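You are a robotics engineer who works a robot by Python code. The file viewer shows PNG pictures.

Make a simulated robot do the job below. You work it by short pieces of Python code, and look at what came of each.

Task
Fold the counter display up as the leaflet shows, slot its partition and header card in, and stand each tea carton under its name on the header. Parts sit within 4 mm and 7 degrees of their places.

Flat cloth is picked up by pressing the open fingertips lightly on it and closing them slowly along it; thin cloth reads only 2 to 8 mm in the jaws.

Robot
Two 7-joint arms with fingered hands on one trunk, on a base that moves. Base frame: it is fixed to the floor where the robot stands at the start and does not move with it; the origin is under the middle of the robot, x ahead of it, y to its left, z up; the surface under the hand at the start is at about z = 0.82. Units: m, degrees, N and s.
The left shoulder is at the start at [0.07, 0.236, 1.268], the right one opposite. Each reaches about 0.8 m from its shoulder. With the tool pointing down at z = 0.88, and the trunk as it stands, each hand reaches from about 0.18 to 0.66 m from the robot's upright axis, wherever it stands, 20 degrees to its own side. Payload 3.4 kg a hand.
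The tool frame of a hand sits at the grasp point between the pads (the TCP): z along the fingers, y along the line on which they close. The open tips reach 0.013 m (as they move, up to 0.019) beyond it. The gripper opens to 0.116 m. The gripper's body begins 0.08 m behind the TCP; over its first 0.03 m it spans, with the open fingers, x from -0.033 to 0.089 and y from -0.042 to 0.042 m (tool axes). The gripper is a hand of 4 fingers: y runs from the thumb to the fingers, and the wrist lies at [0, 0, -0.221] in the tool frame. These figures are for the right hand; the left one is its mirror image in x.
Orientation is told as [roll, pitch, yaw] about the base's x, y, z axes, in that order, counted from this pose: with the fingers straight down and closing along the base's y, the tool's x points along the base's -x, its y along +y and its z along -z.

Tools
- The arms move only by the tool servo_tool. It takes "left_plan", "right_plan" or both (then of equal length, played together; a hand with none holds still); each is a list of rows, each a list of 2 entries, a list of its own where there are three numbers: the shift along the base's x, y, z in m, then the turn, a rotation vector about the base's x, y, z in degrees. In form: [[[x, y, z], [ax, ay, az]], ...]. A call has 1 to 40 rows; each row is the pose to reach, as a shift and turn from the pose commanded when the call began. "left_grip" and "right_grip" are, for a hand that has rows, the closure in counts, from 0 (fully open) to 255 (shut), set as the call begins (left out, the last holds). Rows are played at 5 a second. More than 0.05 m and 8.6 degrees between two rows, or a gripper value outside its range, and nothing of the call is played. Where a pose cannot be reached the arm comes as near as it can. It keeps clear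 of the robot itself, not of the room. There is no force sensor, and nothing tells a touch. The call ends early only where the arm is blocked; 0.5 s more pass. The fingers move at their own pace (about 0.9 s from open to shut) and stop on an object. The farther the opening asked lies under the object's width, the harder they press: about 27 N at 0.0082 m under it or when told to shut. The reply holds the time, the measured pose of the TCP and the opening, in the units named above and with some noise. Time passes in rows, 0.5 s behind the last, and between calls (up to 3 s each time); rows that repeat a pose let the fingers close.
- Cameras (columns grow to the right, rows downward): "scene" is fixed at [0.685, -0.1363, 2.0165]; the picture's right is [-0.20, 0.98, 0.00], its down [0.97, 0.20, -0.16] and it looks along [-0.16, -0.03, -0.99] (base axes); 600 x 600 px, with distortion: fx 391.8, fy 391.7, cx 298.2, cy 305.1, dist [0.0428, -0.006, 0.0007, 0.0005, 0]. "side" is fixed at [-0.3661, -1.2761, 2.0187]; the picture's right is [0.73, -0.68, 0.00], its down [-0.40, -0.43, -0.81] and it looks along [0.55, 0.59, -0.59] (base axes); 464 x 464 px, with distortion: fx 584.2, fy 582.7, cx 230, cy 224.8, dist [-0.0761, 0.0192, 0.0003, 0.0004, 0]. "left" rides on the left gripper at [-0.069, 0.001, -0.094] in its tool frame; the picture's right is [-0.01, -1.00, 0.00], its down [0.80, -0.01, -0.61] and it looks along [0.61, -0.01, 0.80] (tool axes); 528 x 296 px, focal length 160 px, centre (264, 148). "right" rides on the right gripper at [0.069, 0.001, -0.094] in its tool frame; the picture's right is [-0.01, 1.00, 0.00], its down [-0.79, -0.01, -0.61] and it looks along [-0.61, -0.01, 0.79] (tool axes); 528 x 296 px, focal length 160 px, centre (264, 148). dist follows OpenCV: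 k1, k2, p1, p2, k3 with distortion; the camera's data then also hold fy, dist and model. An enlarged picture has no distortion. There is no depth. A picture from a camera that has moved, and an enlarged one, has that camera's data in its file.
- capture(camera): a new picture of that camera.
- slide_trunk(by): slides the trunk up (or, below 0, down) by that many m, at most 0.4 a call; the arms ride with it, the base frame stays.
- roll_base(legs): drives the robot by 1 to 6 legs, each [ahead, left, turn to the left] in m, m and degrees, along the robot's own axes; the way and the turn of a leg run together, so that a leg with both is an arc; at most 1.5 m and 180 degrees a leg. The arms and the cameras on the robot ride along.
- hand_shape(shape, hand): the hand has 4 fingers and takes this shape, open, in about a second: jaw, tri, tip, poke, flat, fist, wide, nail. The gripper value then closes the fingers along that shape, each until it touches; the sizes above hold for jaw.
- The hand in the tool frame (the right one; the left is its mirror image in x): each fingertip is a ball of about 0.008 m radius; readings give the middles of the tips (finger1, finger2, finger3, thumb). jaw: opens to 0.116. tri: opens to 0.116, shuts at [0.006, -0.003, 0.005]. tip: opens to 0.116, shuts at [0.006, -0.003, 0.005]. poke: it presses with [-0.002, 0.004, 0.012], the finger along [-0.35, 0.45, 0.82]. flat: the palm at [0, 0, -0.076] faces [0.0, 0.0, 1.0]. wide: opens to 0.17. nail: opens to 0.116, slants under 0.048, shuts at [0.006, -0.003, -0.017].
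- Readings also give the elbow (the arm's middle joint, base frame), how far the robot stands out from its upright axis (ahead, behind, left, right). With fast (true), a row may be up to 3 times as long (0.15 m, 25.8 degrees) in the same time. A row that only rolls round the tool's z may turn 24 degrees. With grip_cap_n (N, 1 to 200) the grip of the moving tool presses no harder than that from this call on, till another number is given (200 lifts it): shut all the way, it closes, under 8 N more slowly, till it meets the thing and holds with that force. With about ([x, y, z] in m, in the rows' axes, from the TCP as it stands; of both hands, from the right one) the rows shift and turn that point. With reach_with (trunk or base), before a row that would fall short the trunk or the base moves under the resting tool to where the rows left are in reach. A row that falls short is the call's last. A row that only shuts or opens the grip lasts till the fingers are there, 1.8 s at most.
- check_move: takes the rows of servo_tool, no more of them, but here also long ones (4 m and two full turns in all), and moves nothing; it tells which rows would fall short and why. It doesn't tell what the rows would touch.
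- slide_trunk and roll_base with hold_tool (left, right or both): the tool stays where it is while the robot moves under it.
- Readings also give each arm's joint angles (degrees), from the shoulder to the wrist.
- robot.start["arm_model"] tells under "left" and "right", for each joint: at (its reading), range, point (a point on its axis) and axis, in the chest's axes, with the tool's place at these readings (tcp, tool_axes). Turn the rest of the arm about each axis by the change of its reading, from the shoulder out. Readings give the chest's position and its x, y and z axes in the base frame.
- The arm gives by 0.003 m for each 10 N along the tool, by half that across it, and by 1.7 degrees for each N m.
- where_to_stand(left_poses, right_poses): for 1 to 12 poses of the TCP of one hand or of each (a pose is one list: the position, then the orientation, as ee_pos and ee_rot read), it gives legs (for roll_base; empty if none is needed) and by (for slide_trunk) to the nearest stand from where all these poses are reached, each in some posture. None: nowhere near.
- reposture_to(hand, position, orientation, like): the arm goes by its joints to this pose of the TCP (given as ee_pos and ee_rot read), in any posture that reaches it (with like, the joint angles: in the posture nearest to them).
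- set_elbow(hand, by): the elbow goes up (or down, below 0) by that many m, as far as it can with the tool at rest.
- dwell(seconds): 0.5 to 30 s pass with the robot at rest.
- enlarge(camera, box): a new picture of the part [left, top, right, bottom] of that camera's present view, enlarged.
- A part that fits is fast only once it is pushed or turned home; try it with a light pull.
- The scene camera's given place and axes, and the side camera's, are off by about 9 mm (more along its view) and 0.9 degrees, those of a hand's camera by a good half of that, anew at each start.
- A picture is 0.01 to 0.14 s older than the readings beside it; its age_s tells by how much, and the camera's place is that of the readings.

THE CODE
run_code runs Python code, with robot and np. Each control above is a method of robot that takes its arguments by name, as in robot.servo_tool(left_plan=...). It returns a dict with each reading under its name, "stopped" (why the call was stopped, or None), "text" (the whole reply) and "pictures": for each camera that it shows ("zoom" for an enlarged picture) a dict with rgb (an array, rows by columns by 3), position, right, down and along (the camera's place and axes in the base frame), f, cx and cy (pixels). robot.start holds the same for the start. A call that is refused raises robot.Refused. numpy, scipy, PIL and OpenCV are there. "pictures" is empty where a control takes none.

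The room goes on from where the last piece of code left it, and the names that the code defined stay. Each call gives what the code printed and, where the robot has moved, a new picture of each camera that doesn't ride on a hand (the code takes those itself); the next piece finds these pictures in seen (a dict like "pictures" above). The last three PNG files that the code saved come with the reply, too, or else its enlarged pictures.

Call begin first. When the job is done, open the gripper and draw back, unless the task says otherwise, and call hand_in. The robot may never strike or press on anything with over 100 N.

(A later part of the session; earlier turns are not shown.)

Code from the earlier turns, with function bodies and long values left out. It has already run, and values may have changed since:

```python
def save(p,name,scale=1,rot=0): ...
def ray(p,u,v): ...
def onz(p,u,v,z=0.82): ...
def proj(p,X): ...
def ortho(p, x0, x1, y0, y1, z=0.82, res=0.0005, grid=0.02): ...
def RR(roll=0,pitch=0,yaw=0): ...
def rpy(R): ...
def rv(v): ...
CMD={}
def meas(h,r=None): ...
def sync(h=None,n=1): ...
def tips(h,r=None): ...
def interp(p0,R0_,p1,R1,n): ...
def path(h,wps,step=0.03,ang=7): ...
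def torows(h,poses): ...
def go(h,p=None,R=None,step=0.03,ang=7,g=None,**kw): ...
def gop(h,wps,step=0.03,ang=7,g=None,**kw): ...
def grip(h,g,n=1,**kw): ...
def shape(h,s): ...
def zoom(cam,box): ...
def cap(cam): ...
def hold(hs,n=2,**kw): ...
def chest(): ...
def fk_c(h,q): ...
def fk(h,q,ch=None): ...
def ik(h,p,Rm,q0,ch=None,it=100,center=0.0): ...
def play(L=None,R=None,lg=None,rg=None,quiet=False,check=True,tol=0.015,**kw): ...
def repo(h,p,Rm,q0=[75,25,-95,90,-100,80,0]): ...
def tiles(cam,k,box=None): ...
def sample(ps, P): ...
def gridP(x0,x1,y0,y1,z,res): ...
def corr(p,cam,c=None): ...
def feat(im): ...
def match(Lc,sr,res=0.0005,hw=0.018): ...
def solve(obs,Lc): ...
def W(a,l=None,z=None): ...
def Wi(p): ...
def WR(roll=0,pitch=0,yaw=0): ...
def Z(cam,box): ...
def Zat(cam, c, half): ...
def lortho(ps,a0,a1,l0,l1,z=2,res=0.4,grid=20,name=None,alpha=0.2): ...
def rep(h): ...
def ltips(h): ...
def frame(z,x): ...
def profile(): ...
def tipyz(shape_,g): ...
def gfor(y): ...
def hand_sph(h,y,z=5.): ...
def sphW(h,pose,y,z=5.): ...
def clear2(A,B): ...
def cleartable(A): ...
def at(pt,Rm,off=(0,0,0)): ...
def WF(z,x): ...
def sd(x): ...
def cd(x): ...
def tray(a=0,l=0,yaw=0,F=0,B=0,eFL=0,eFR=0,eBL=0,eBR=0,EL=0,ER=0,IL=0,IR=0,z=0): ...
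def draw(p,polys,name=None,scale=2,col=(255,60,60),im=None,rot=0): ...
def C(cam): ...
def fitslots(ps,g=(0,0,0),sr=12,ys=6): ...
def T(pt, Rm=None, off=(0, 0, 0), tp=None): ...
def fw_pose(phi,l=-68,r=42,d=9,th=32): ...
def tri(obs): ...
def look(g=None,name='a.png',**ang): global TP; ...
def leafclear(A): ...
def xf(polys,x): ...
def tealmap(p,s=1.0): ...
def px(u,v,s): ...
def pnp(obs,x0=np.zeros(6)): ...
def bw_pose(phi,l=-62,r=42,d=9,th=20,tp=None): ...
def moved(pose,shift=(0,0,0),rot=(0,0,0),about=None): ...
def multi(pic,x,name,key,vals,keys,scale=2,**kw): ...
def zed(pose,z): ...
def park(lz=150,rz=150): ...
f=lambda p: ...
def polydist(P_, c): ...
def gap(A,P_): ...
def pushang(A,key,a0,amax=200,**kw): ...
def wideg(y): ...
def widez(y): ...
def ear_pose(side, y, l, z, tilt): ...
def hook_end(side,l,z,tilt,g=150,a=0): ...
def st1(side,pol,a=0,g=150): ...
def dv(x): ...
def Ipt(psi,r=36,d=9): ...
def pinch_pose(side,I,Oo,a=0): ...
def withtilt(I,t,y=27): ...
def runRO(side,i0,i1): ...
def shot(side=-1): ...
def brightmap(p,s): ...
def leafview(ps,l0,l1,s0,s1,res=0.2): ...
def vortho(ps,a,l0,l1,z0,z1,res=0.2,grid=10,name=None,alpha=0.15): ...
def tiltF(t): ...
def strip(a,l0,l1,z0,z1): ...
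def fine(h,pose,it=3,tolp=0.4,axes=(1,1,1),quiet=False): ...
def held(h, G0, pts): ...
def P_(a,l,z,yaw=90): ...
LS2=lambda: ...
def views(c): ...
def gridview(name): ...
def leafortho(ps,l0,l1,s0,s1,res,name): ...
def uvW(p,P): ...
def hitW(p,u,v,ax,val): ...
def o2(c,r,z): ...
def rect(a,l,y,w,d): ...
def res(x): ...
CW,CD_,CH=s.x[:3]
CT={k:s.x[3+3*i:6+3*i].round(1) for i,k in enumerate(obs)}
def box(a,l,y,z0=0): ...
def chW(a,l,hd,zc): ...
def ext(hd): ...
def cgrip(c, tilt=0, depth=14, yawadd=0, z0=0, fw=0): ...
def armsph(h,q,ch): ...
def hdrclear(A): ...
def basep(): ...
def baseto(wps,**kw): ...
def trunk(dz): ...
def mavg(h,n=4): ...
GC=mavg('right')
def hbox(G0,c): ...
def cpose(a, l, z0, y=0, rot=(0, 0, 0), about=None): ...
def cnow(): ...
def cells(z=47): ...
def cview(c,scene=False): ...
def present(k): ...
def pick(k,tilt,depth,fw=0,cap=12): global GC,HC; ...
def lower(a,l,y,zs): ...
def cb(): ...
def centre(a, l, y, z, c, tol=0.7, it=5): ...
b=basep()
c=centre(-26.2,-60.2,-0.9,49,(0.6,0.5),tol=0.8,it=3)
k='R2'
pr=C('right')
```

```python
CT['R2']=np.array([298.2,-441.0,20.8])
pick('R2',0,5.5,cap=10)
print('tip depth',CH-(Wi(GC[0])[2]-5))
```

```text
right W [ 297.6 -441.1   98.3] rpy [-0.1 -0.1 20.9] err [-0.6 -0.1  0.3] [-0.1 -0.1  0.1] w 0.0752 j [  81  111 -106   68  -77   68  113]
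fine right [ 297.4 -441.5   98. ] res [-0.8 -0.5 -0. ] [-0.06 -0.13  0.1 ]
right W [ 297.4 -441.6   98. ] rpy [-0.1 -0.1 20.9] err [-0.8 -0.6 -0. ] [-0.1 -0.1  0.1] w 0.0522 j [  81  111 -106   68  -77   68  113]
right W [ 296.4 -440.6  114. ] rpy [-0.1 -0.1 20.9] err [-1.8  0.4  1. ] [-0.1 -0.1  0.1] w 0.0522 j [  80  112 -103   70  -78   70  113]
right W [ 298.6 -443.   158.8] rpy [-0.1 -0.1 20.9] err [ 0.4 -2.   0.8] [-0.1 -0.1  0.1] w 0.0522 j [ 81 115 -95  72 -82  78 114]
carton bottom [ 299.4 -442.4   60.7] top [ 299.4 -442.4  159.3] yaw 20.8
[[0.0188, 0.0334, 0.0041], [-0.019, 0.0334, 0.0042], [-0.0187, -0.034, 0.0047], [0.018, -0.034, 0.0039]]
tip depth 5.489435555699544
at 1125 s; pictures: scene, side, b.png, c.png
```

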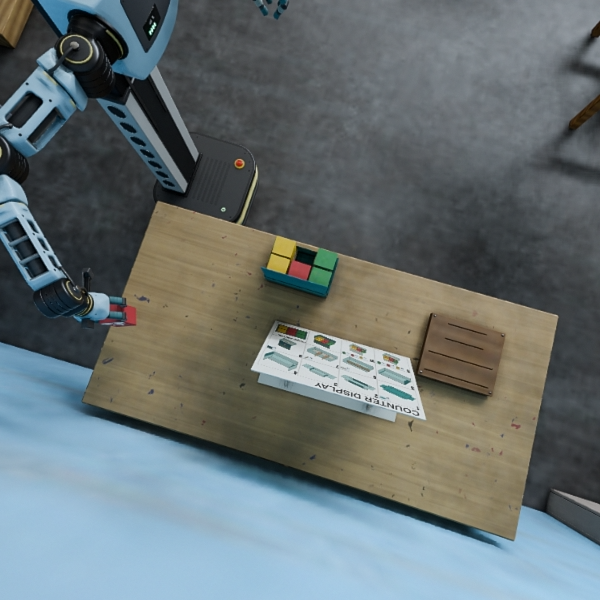

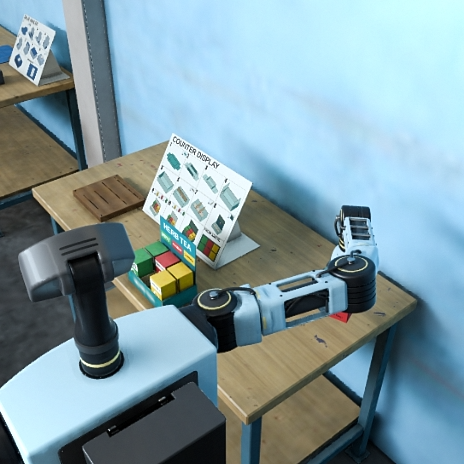

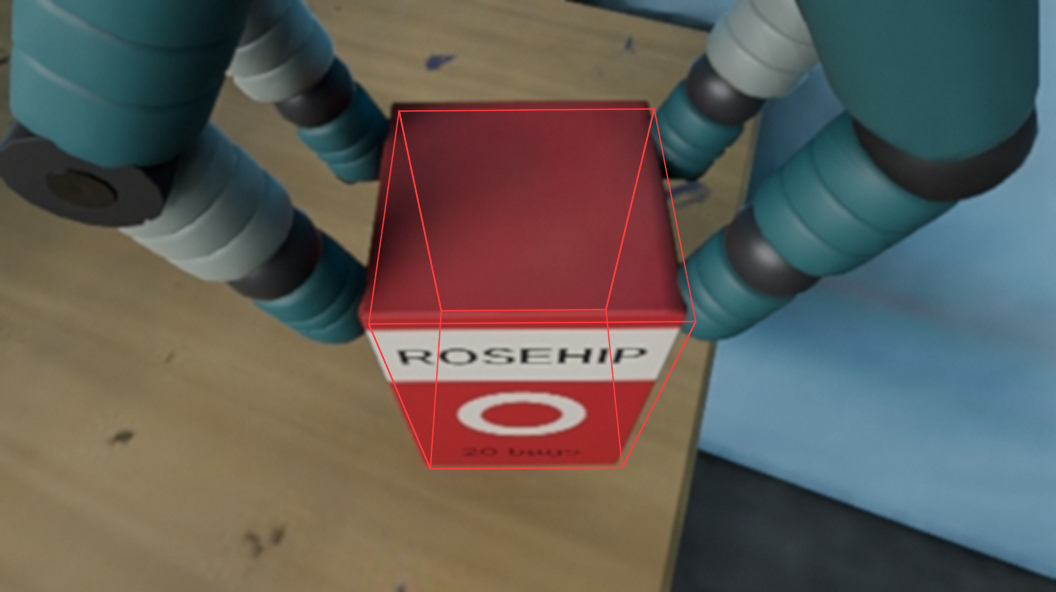

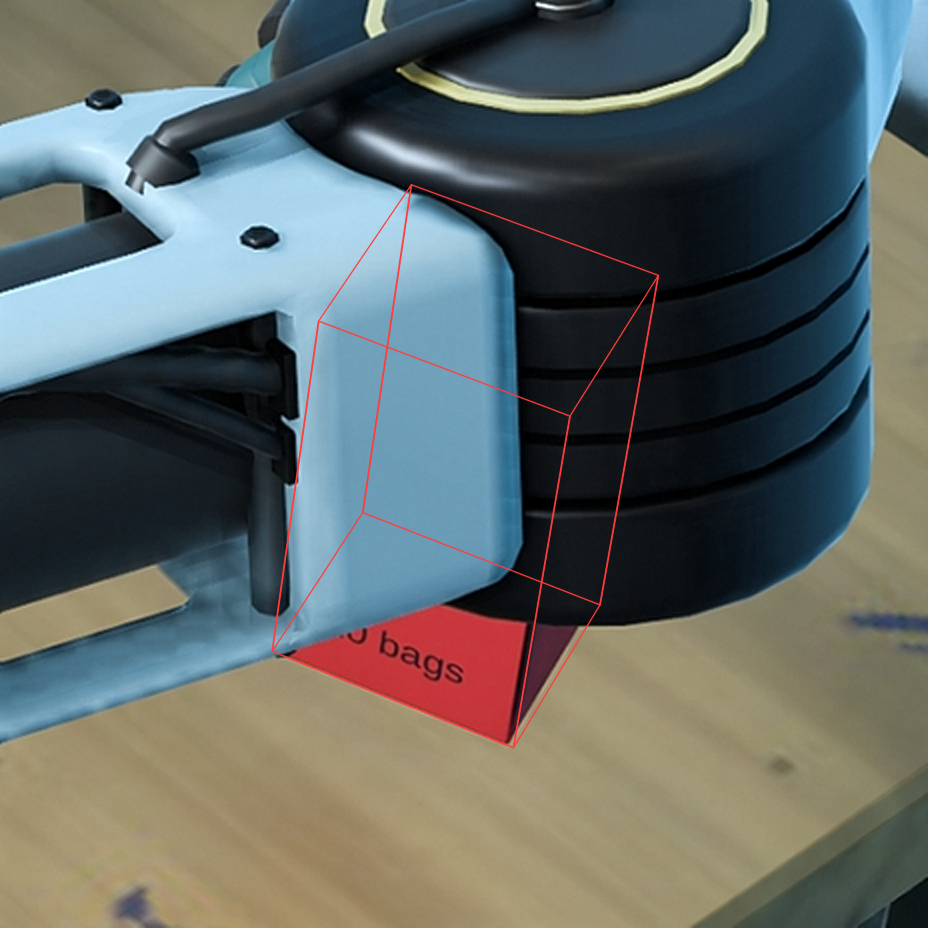

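```python
HC=np.array([298.75,-439.6,20.8])
gop('right',[cpose(310,-440,122,-1)],step=0.015,ang=5)
baseto([(-770,-610,89.5),(-770,-165,89.5)])
gop('right',[cpose(-25.5,3.8,120,-1),cpose(-24.8,3.8,108,-1)],step=0.01)
gop('right',[cpose(-24.3,3.8,66,-1)],step=0.008)
c=centre(-24.3,3.8,-1,56.5,(0,0),it=3)
cview([-47,3,52],scene=True)
```

```text
right W [ 306.4 -442.6  221.6] rpy [-0.3  0.1 -0.7] err [-1.6 -1.3  1.5] [-0.2  0.2  0.2] w 0.0522 j [ 77 115 -82  68 -84  88 134]
base [-773.3 -174.2   89.8] None []
right W [-37.4   7.2 222.2] rpy [-0.3  0.   0. ] err [0. 0. 0.] [0. 0. 0.] w 0.0519 j [ 77 115 -82  68 -84  88 134]
right W [-26.3   2.2 206.3] rpy [-0.2 -0.3 -0.8] err [ 0.5 -0.3  0.2] [-0.1 -0.2  0.1] w 0.0519 j [ 77 113 -85  65 -83  85 133]
right W [-26.1   2.5 165.3] rpy [-0.2 -0.3 -0.8] err [ 0.2 -0.   1.2] [-0.1 -0.2  0.1] w 0.0519 j [ 77 112 -93  64 -79  78 132]
  centre [-23.9   4.   55.8] [0. 0.]
carton bottom [-23.9   4.   55.8] top [-24.3   4.  154.3] yaw -1.0
at 1136 s; pictures: scene, side, b.png, c.png, a.png
```

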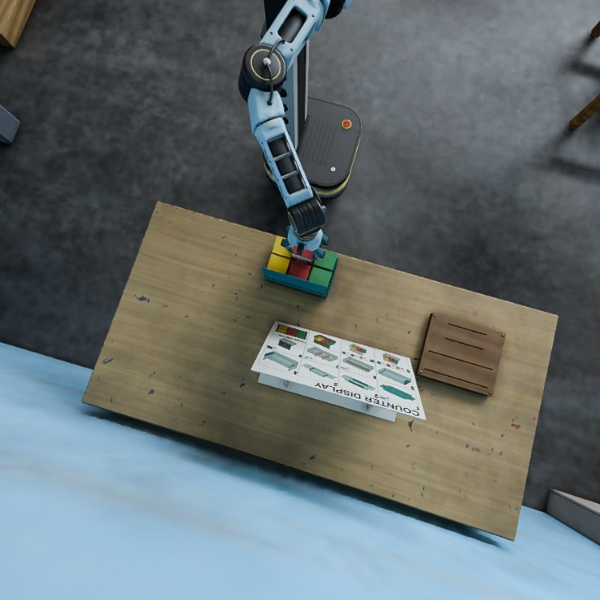

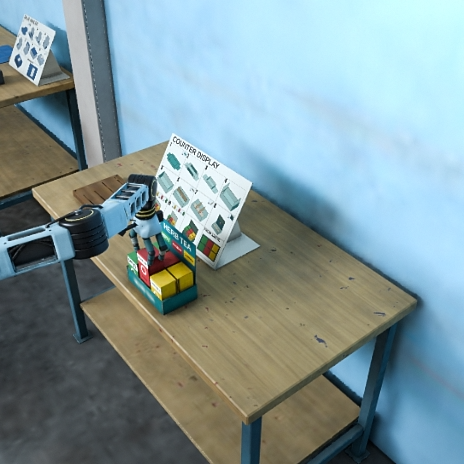

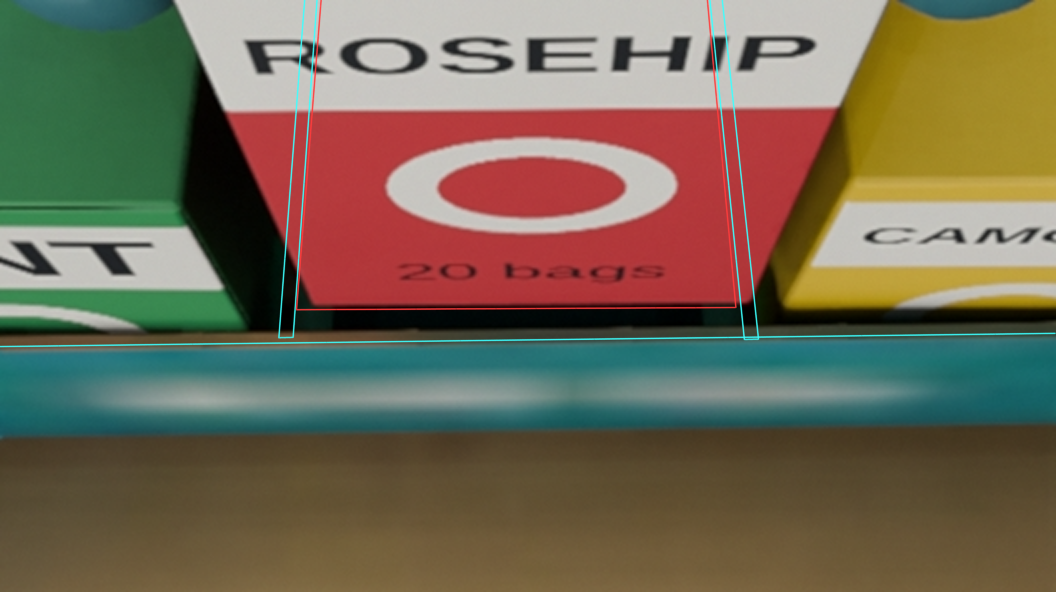

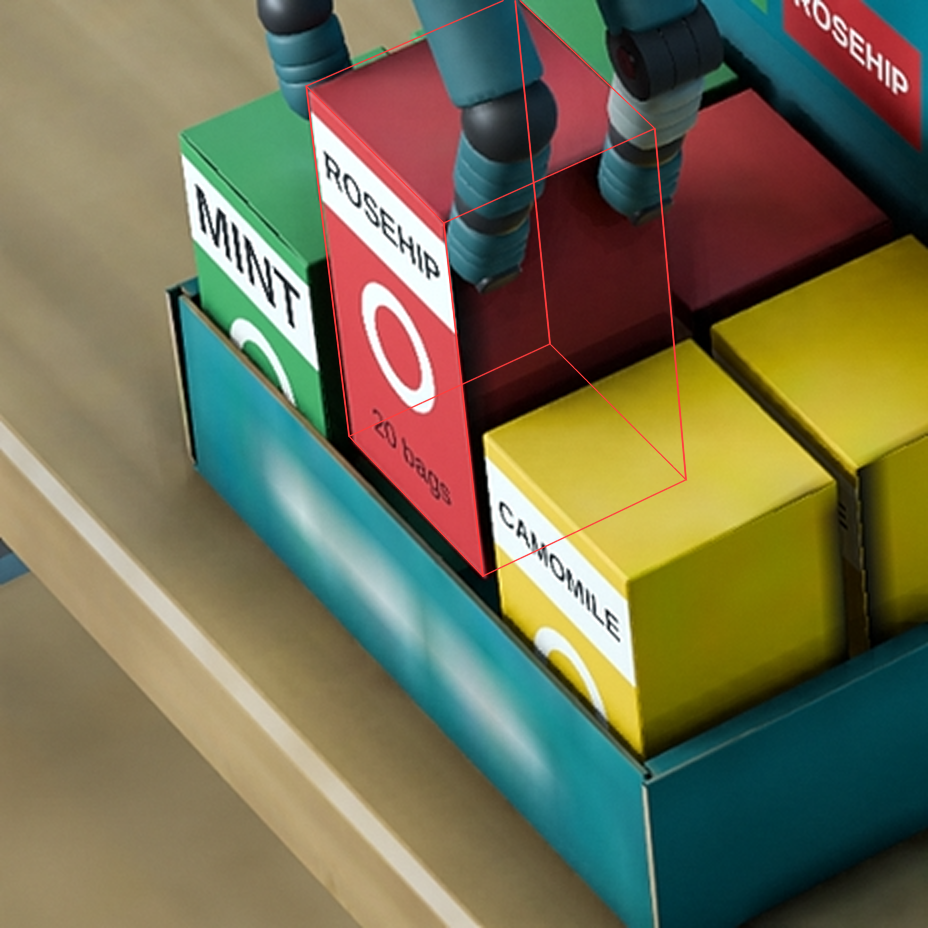

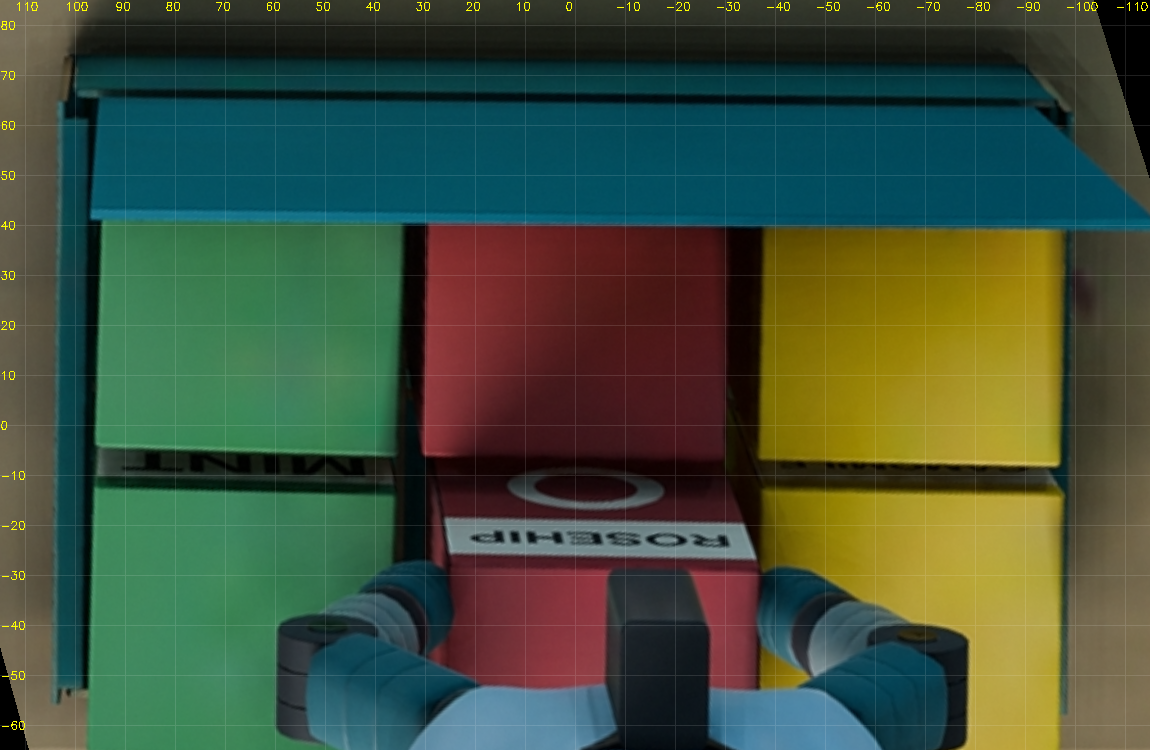

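```python
HC=HC+np.array([0.64,-1.68,0])
c=centre(-24.0,3.8,-1,56,(0,0),it=3)
c=centre(-24.0,3.8,-1,50,c,it=3)
cview([-47,3,52])
```

```text
centre [-22.6   4.1  56.9] [0. 0.]
  centre [-22.7   4.1  57. ] [-0.7  0. ]
  centre [-24.    4.9  56.3] [-1.4  0. ]
  centre [-24.3   3.4  50.5] [-1.4 -0.5]
carton bottom [-24.3   3.4  50.5] top [-24.6   3.4 149. ] yaw -0.9
at 1139 s; pictures: scene, side, b.png, c.png
```

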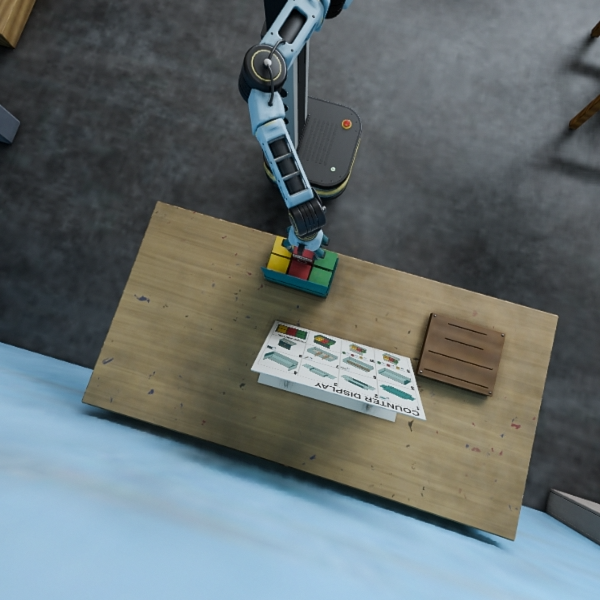

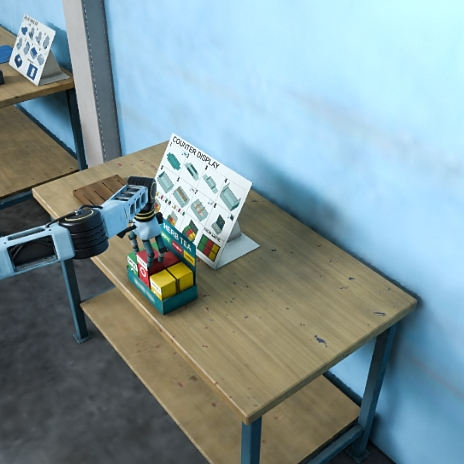

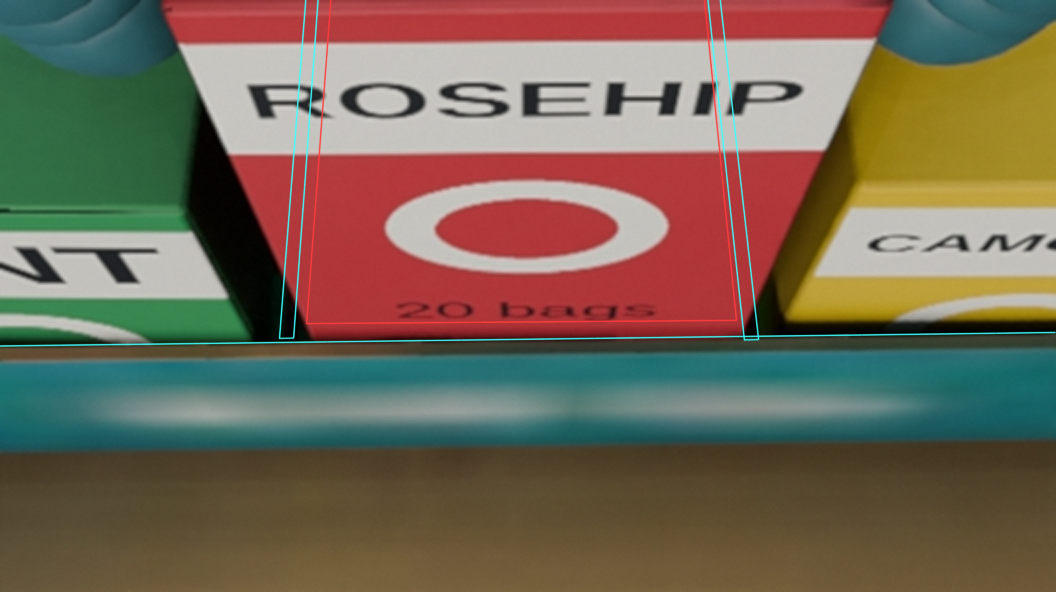

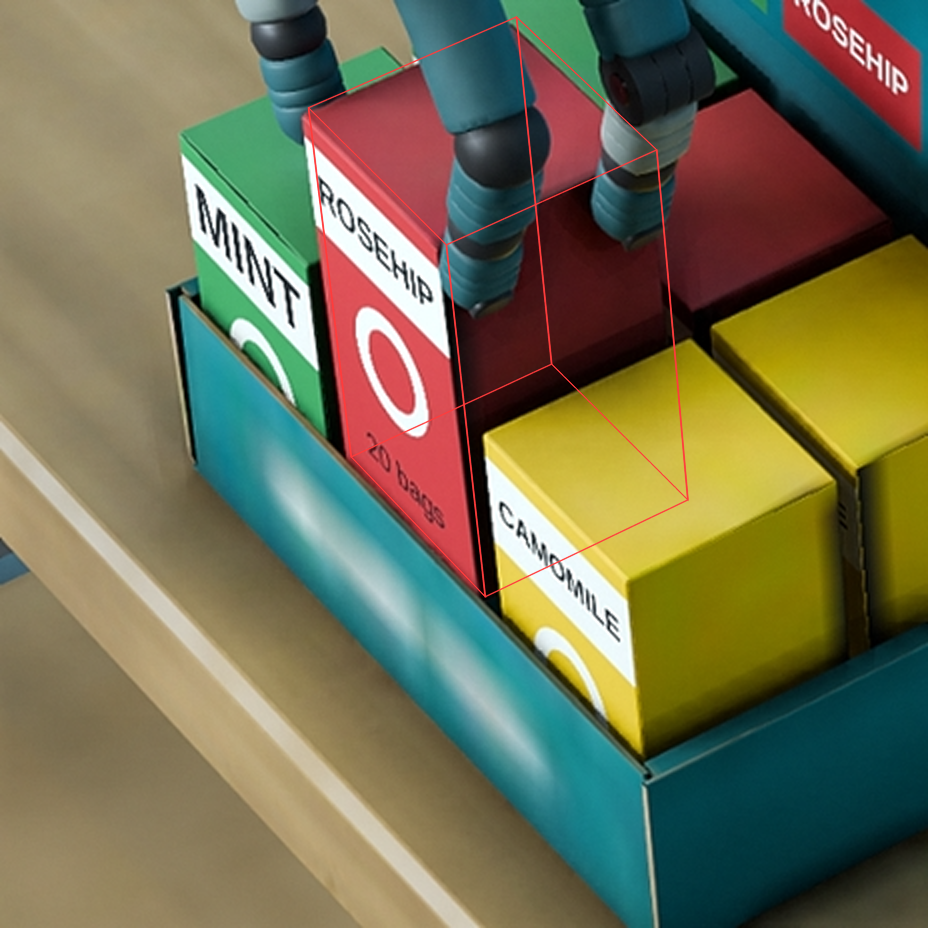

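```python
a0=-24.0+c[0]+1.0; l0=3.8+c[1]+1.0
gop('right',[cpose(a0,l0,50,-1)]*2,step=0.002)
pr=Zat('right',[-47,3,52],70); save(pr,'a.png',2,rot=180)
lower(a0,l0,-1,[47.5,45,42.5,40,35])
cview([-47,3,52])
```

```text
right W [-27.    5.7 147.3] rpy [-0.2 -0.3 -0.8] err [-0.6  0.9 -0.8] [-0.1 -0.2  0.1] w 0.0519 j [ 77 111 -96  63 -78  76 132]
right W [-26.    5.5 145.9] rpy [-0.2 -0.3 -0.8] err [0.4 0.7 0.4] [-0.1 -0.2  0.1] w 0.0519 j [ 77 111 -97  63 -77  75 132]
right W [-25.9   6.3 142.1] rpy [-0.1 -0.3 -0.8] err [ 0.4  1.5 -1. ] [-0.  -0.2  0.1] w 0.0519 j [ 77 110 -98  63 -77  75 132]
right W [-24.8   3.4 140.2] rpy [-0.1 -0.3 -0.8] err [ 1.5 -1.4 -0.3] [-0.  -0.2  0.1] w 0.0519 j [ 77 110 -98  62 -77  74 131]
right W [-25.6   5.3 137. ] rpy [-0.1 -0.3 -0.9] err [ 0.7  0.5 -1. ] [-0.  -0.2  0. ] w 0.0519 j [ 77 110 -98  63 -76  74 132]
right W [-25.3   5.2 132.2] rpy [-0.2 -0.3 -0.8] err [ 1.1  0.4 -0.9] [-0.1 -0.2  0.1] w 0.0519 j [  77  110 -100   62  -76   73  131]
carton bottom [-23.    4.5  34.2] top [-23.3   4.6 132.7] yaw -0.9
at 1143 s; pictures: scene, side, a.png, b.png, c.png
```

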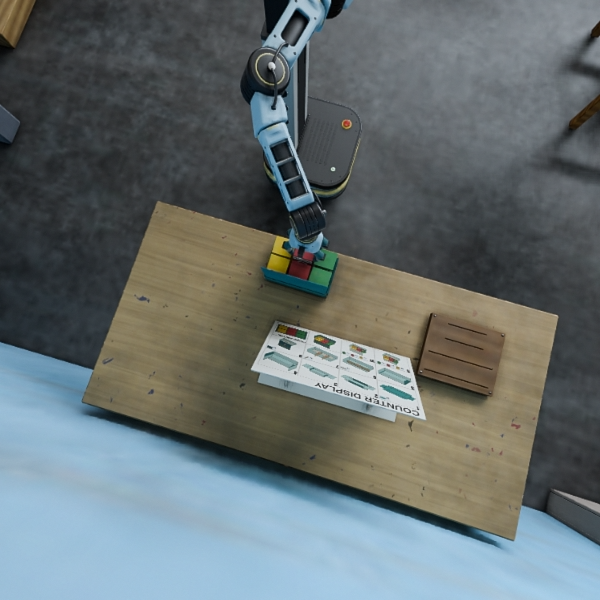

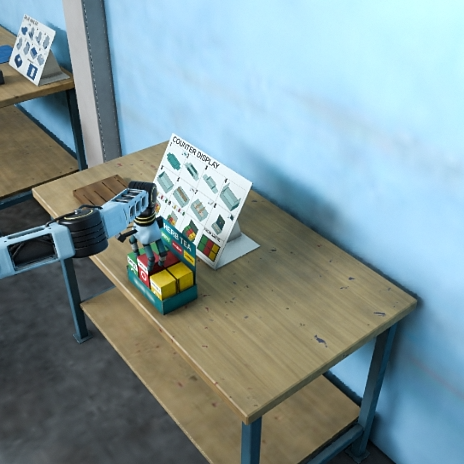

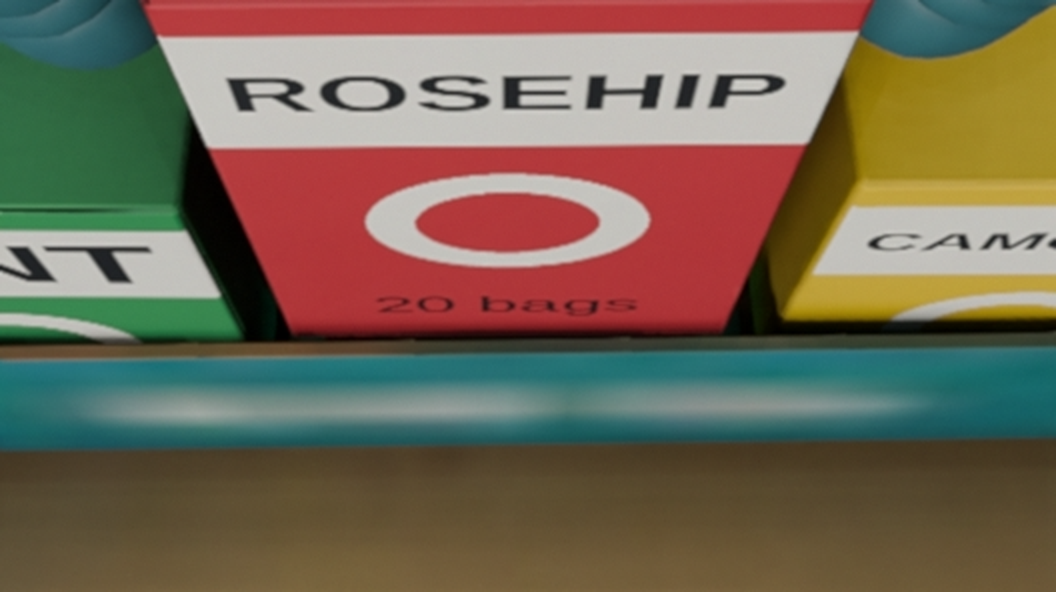

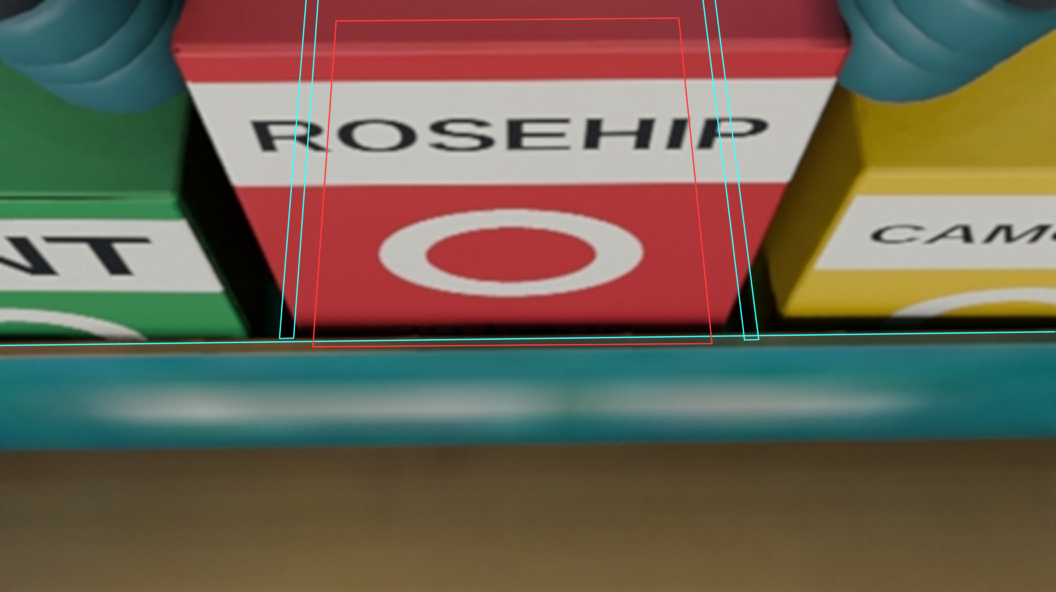

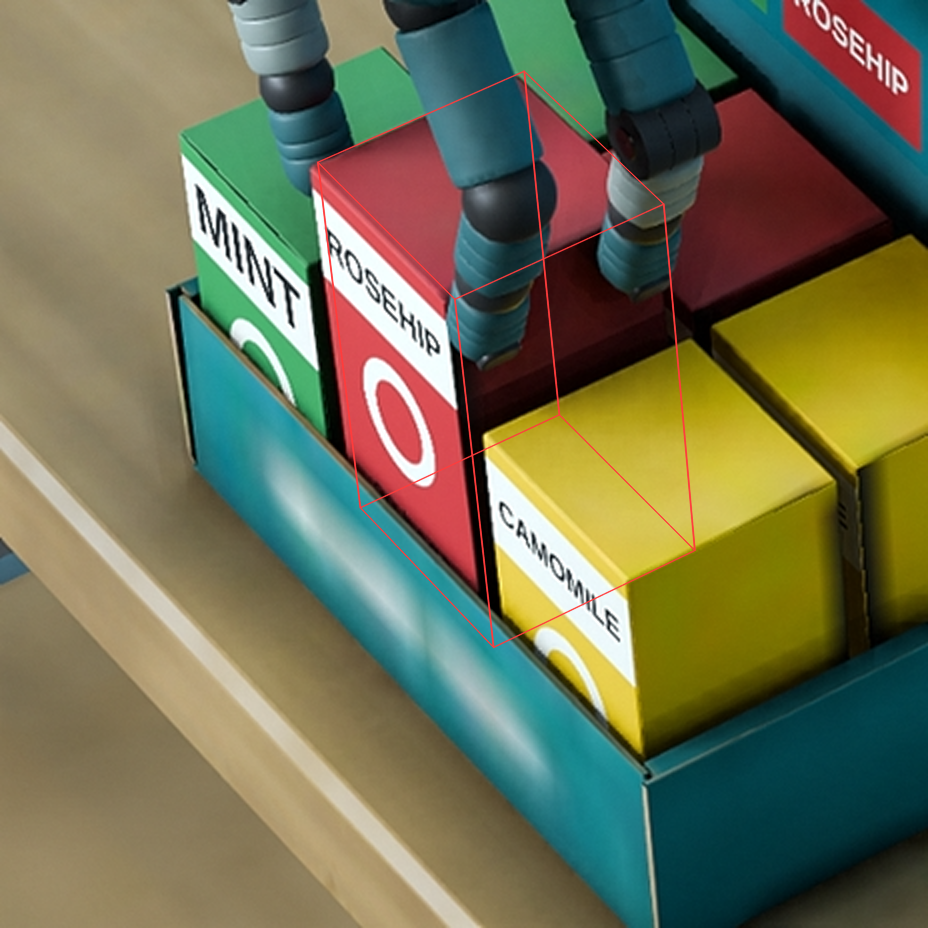

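```python
lower(a0,l0-0.5,-1,[25,19])
p=Zat('side',[-20,0,90],70); save(p,'b.png',2)
grip('right',gfor(40),n=5)
gop('right',[moved(CMD['right'],(-3,0,25))],step=0.01)
gop('right',[moved(CMD['right'],(0,0,60))],step=0.02)
baseto([(-773,-380,89.8)])
ps=Zat('scene',[8,2,80],135); lortho(ps,-65,85,-115,115,z=100.5,res=0.2,grid=10,name='a.png',alpha=0.12)
p=Zat('side',[10,0,80],150); save(p,'c.png',2)
```

```text
right W [-25.7   4.4 122.6] rpy [-0.1 -0.3 -0.8] err [ 0.7  0.1 -0.4] [-0.  -0.2  0.1] w 0.0519 j [  77  109 -102   62  -75   71  131]
right W [-26.2   3.9 116.8] rpy [-0.1 -0.3 -0.8] err [ 0.2 -0.4 -0.2] [-0.  -0.2  0.1] w 0.0519 j [  76  109 -101   62  -74   71  131]
right W [-26.4   3.9 116.9] rpy [-0.1 -0.3 -0.8] err [-0.  -0.3 -0.1] [-0.  -0.2  0.1] w 0.0639 j [  76  109 -101   62  -74   71  131]
right W [-30.2   5.2 141.6] rpy [-0.2 -0.4 -0.8] err [-0.9  0.9 -0.5] [-0.1 -0.3  0.1] w 0.0639 j [ 75 111 -96  65 -76  74 132]
right W [-29.1   5.5 202. ] rpy [-0.1 -0.3 -0.8] err [ 0.3  1.2 -0.1] [-0.  -0.2  0.1] w 0.0639 j [ 72 114 -83  66 -79  84 133]
base [-769.  -377.    89.9] None []
right W [ -29.5 -204.9  201.9] rpy [ 0.  0. -1.] err [0. 0. 0.] [0. 0. 0.] w 0.0639 j [ 72 114 -83  66 -79  84 133]
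at 1151 s; pictures: scene, side, b.png, a.png, c.png
```

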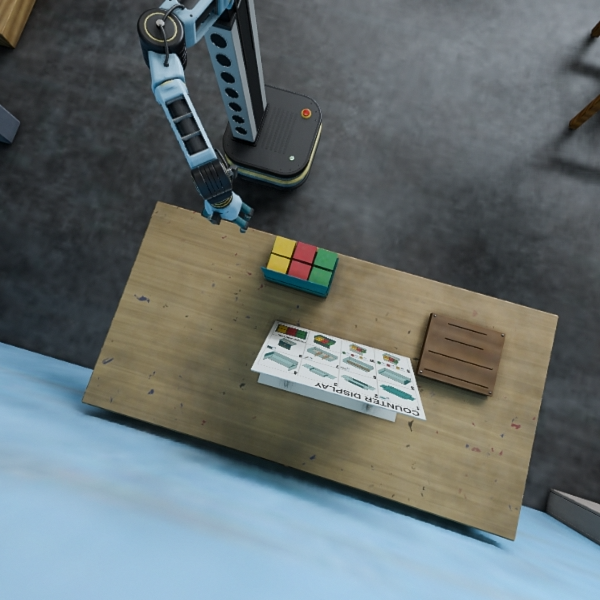

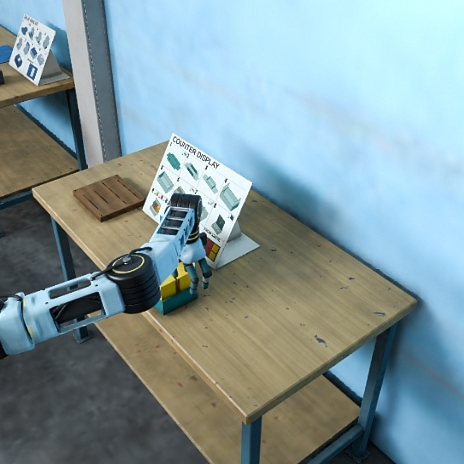

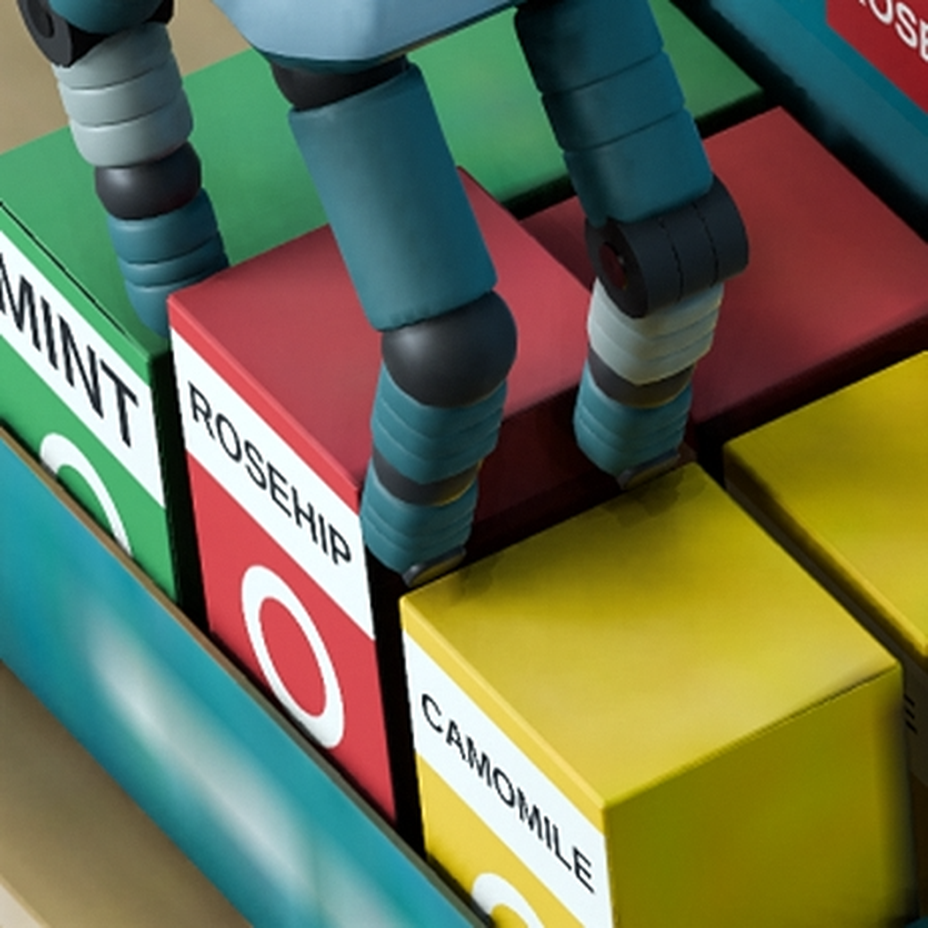

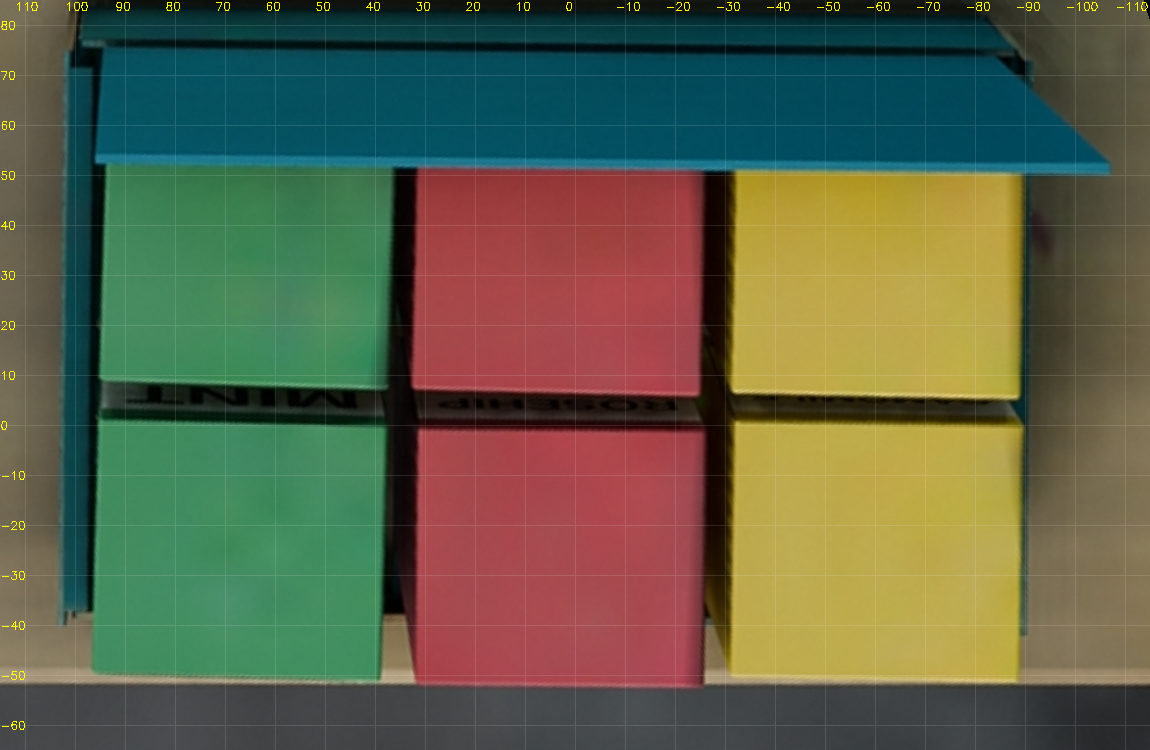

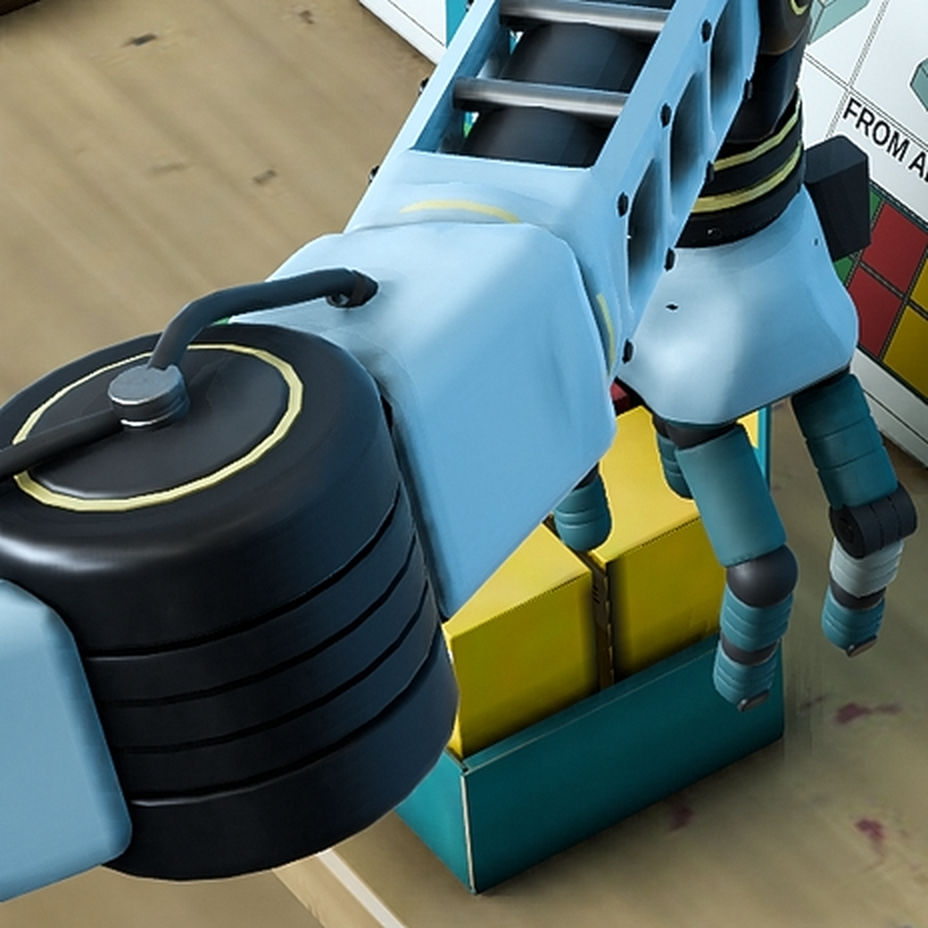

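```python
def hdrview(name='a.png'):
    ps=Zat('scene',[60,2,150],120); lortho(ps,40,110,-115,115,z=192,res=0.16,grid=10,name=name,alpha=0.12)
hdrview('a.png')
gop('right',[P_(-10,-205,250,45),P_(-10,-205,250,90)],step=0.02,ang=7,g=gfor(24))
baseto([(-700,-170,90)])
gop('right',[P_(68,2,235,89.5)],step=0.015)
pr=C('right'); save(pr,'b.png',2,rot=180)
```

```text
right W [  -8.4 -206.7  250.9] rpy [ 0.3  0.  89.9] err [ 1.6 -1.7  0.9] [ 0.   0.3 -0.1] w 0.0307 j [ 71 110 -72  55 -84  93  37]
base [-699.1 -167.1   89.8] None []
right W [ 60.5   3.5 251.7] rpy [ 0.3  0.1 89.9] err [0. 0. 0.] [0. 0. 0.] w 0.0307 j [ 71 110 -72  56 -84  93  37]
right W [ 67.5   2.8 234.4] rpy [-0.1 -0.1 89.5] err [-0.5  0.8 -0.6] [ 0.1 -0.1 -0. ] w 0.0307 j [ 71 108 -75  53 -83  90  36]
at 1158 s; pictures: scene, side, a.png, b.png
```

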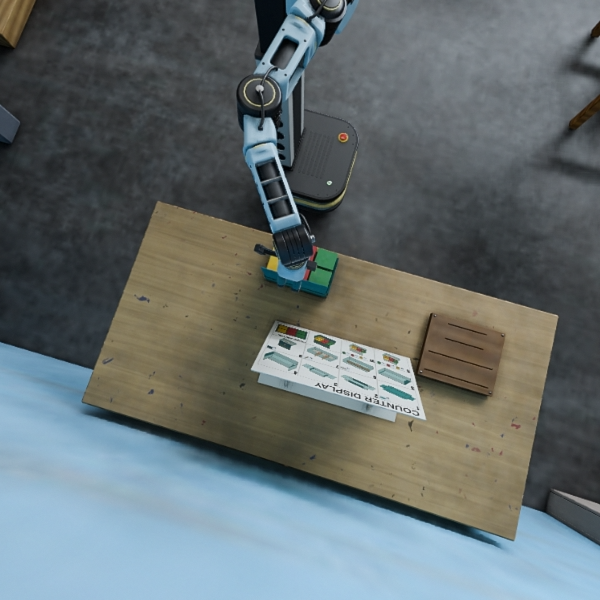

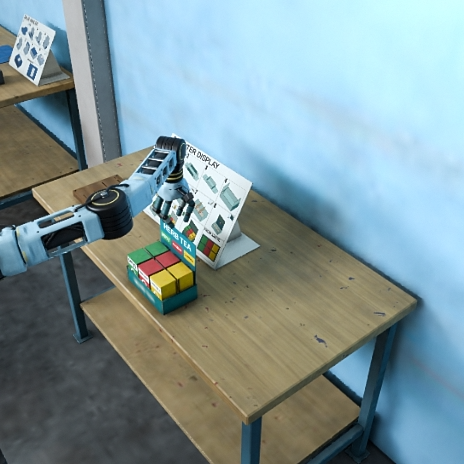

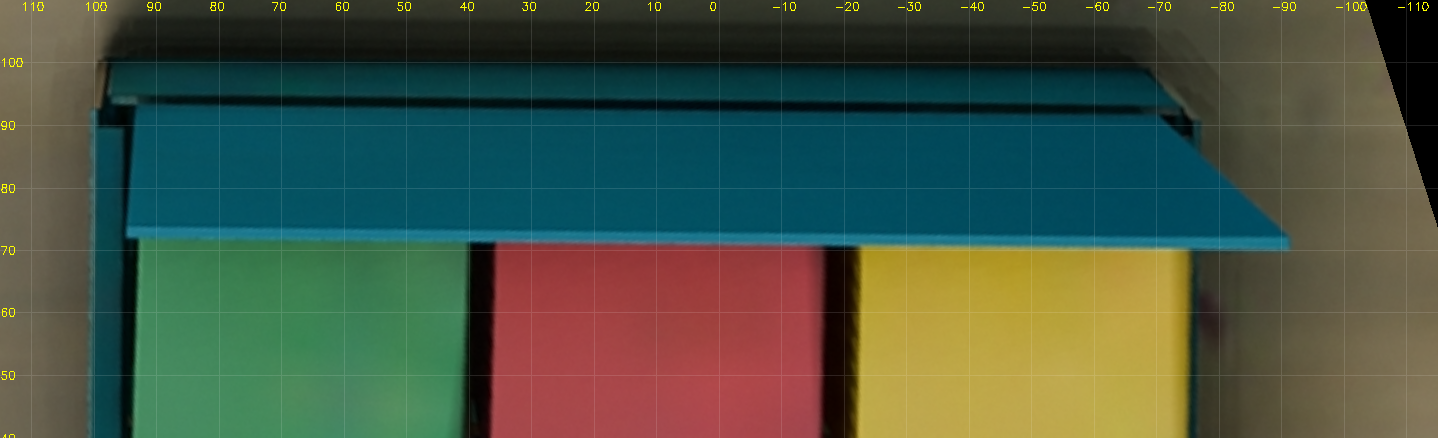

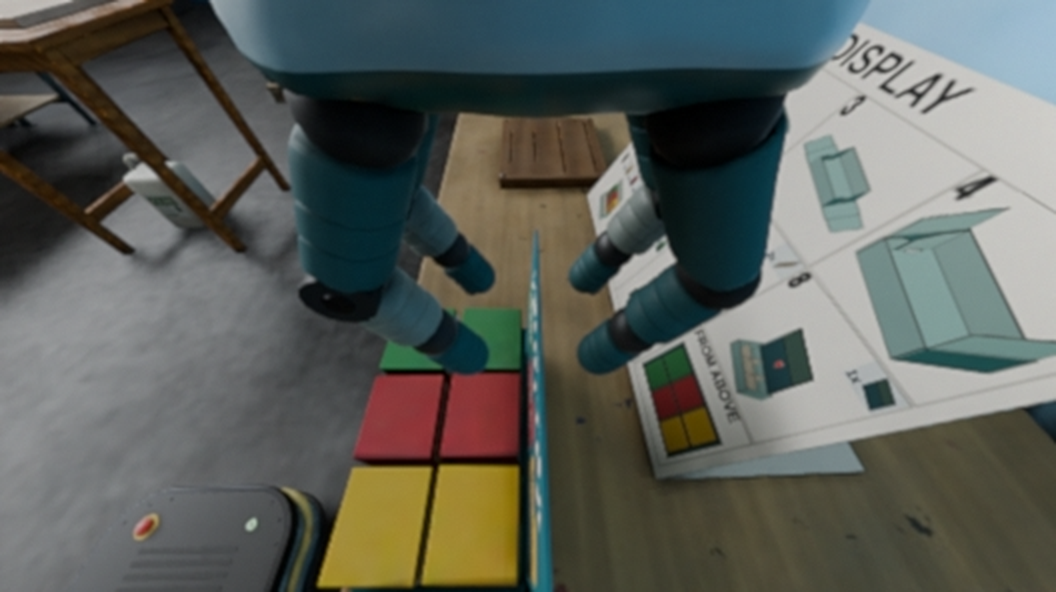

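```python
gop('right',[P_(68,2,185,89.5)],step=0.01)
gop('right',[P_(58,2,185,89.5)],step=0.004)
gop('right',[P_(47,2,185,89.5)],step=0.0012)
hdrview('a.png')
pr=C('right'); save(pr,'b.png',2,rot=180)
p=Zat('side',[55,-70,70],60); save(p,'c.png',2)
```

```text
right W [ 66.7   3.1 183.8] rpy [-0.1 -0.1 89.5] err [-1.3  1.1 -1.2] [ 0.1 -0.1 -0. ] w 0.0307 j [ 71 108 -86  54 -77  82  36]
right W [ 56.5   3.6 183.9] rpy [-0.2 -0.1 89.5] err [-1.5  1.6 -1.1] [ 0.1 -0.2 -0. ] w 0.0307 j [ 71 110 -86  59 -77  81  38]
right W [ 46.6   2.1 182.8] rpy [-0.2 -0.1 89.5] err [-0.4  0.1 -2.2] [ 0.1 -0.2 -0. ] w 0.0307 j [ 70 113 -87  64 -77  80  41]
at 1163 s; pictures: scene, side, a.png, b.png, c.png
```

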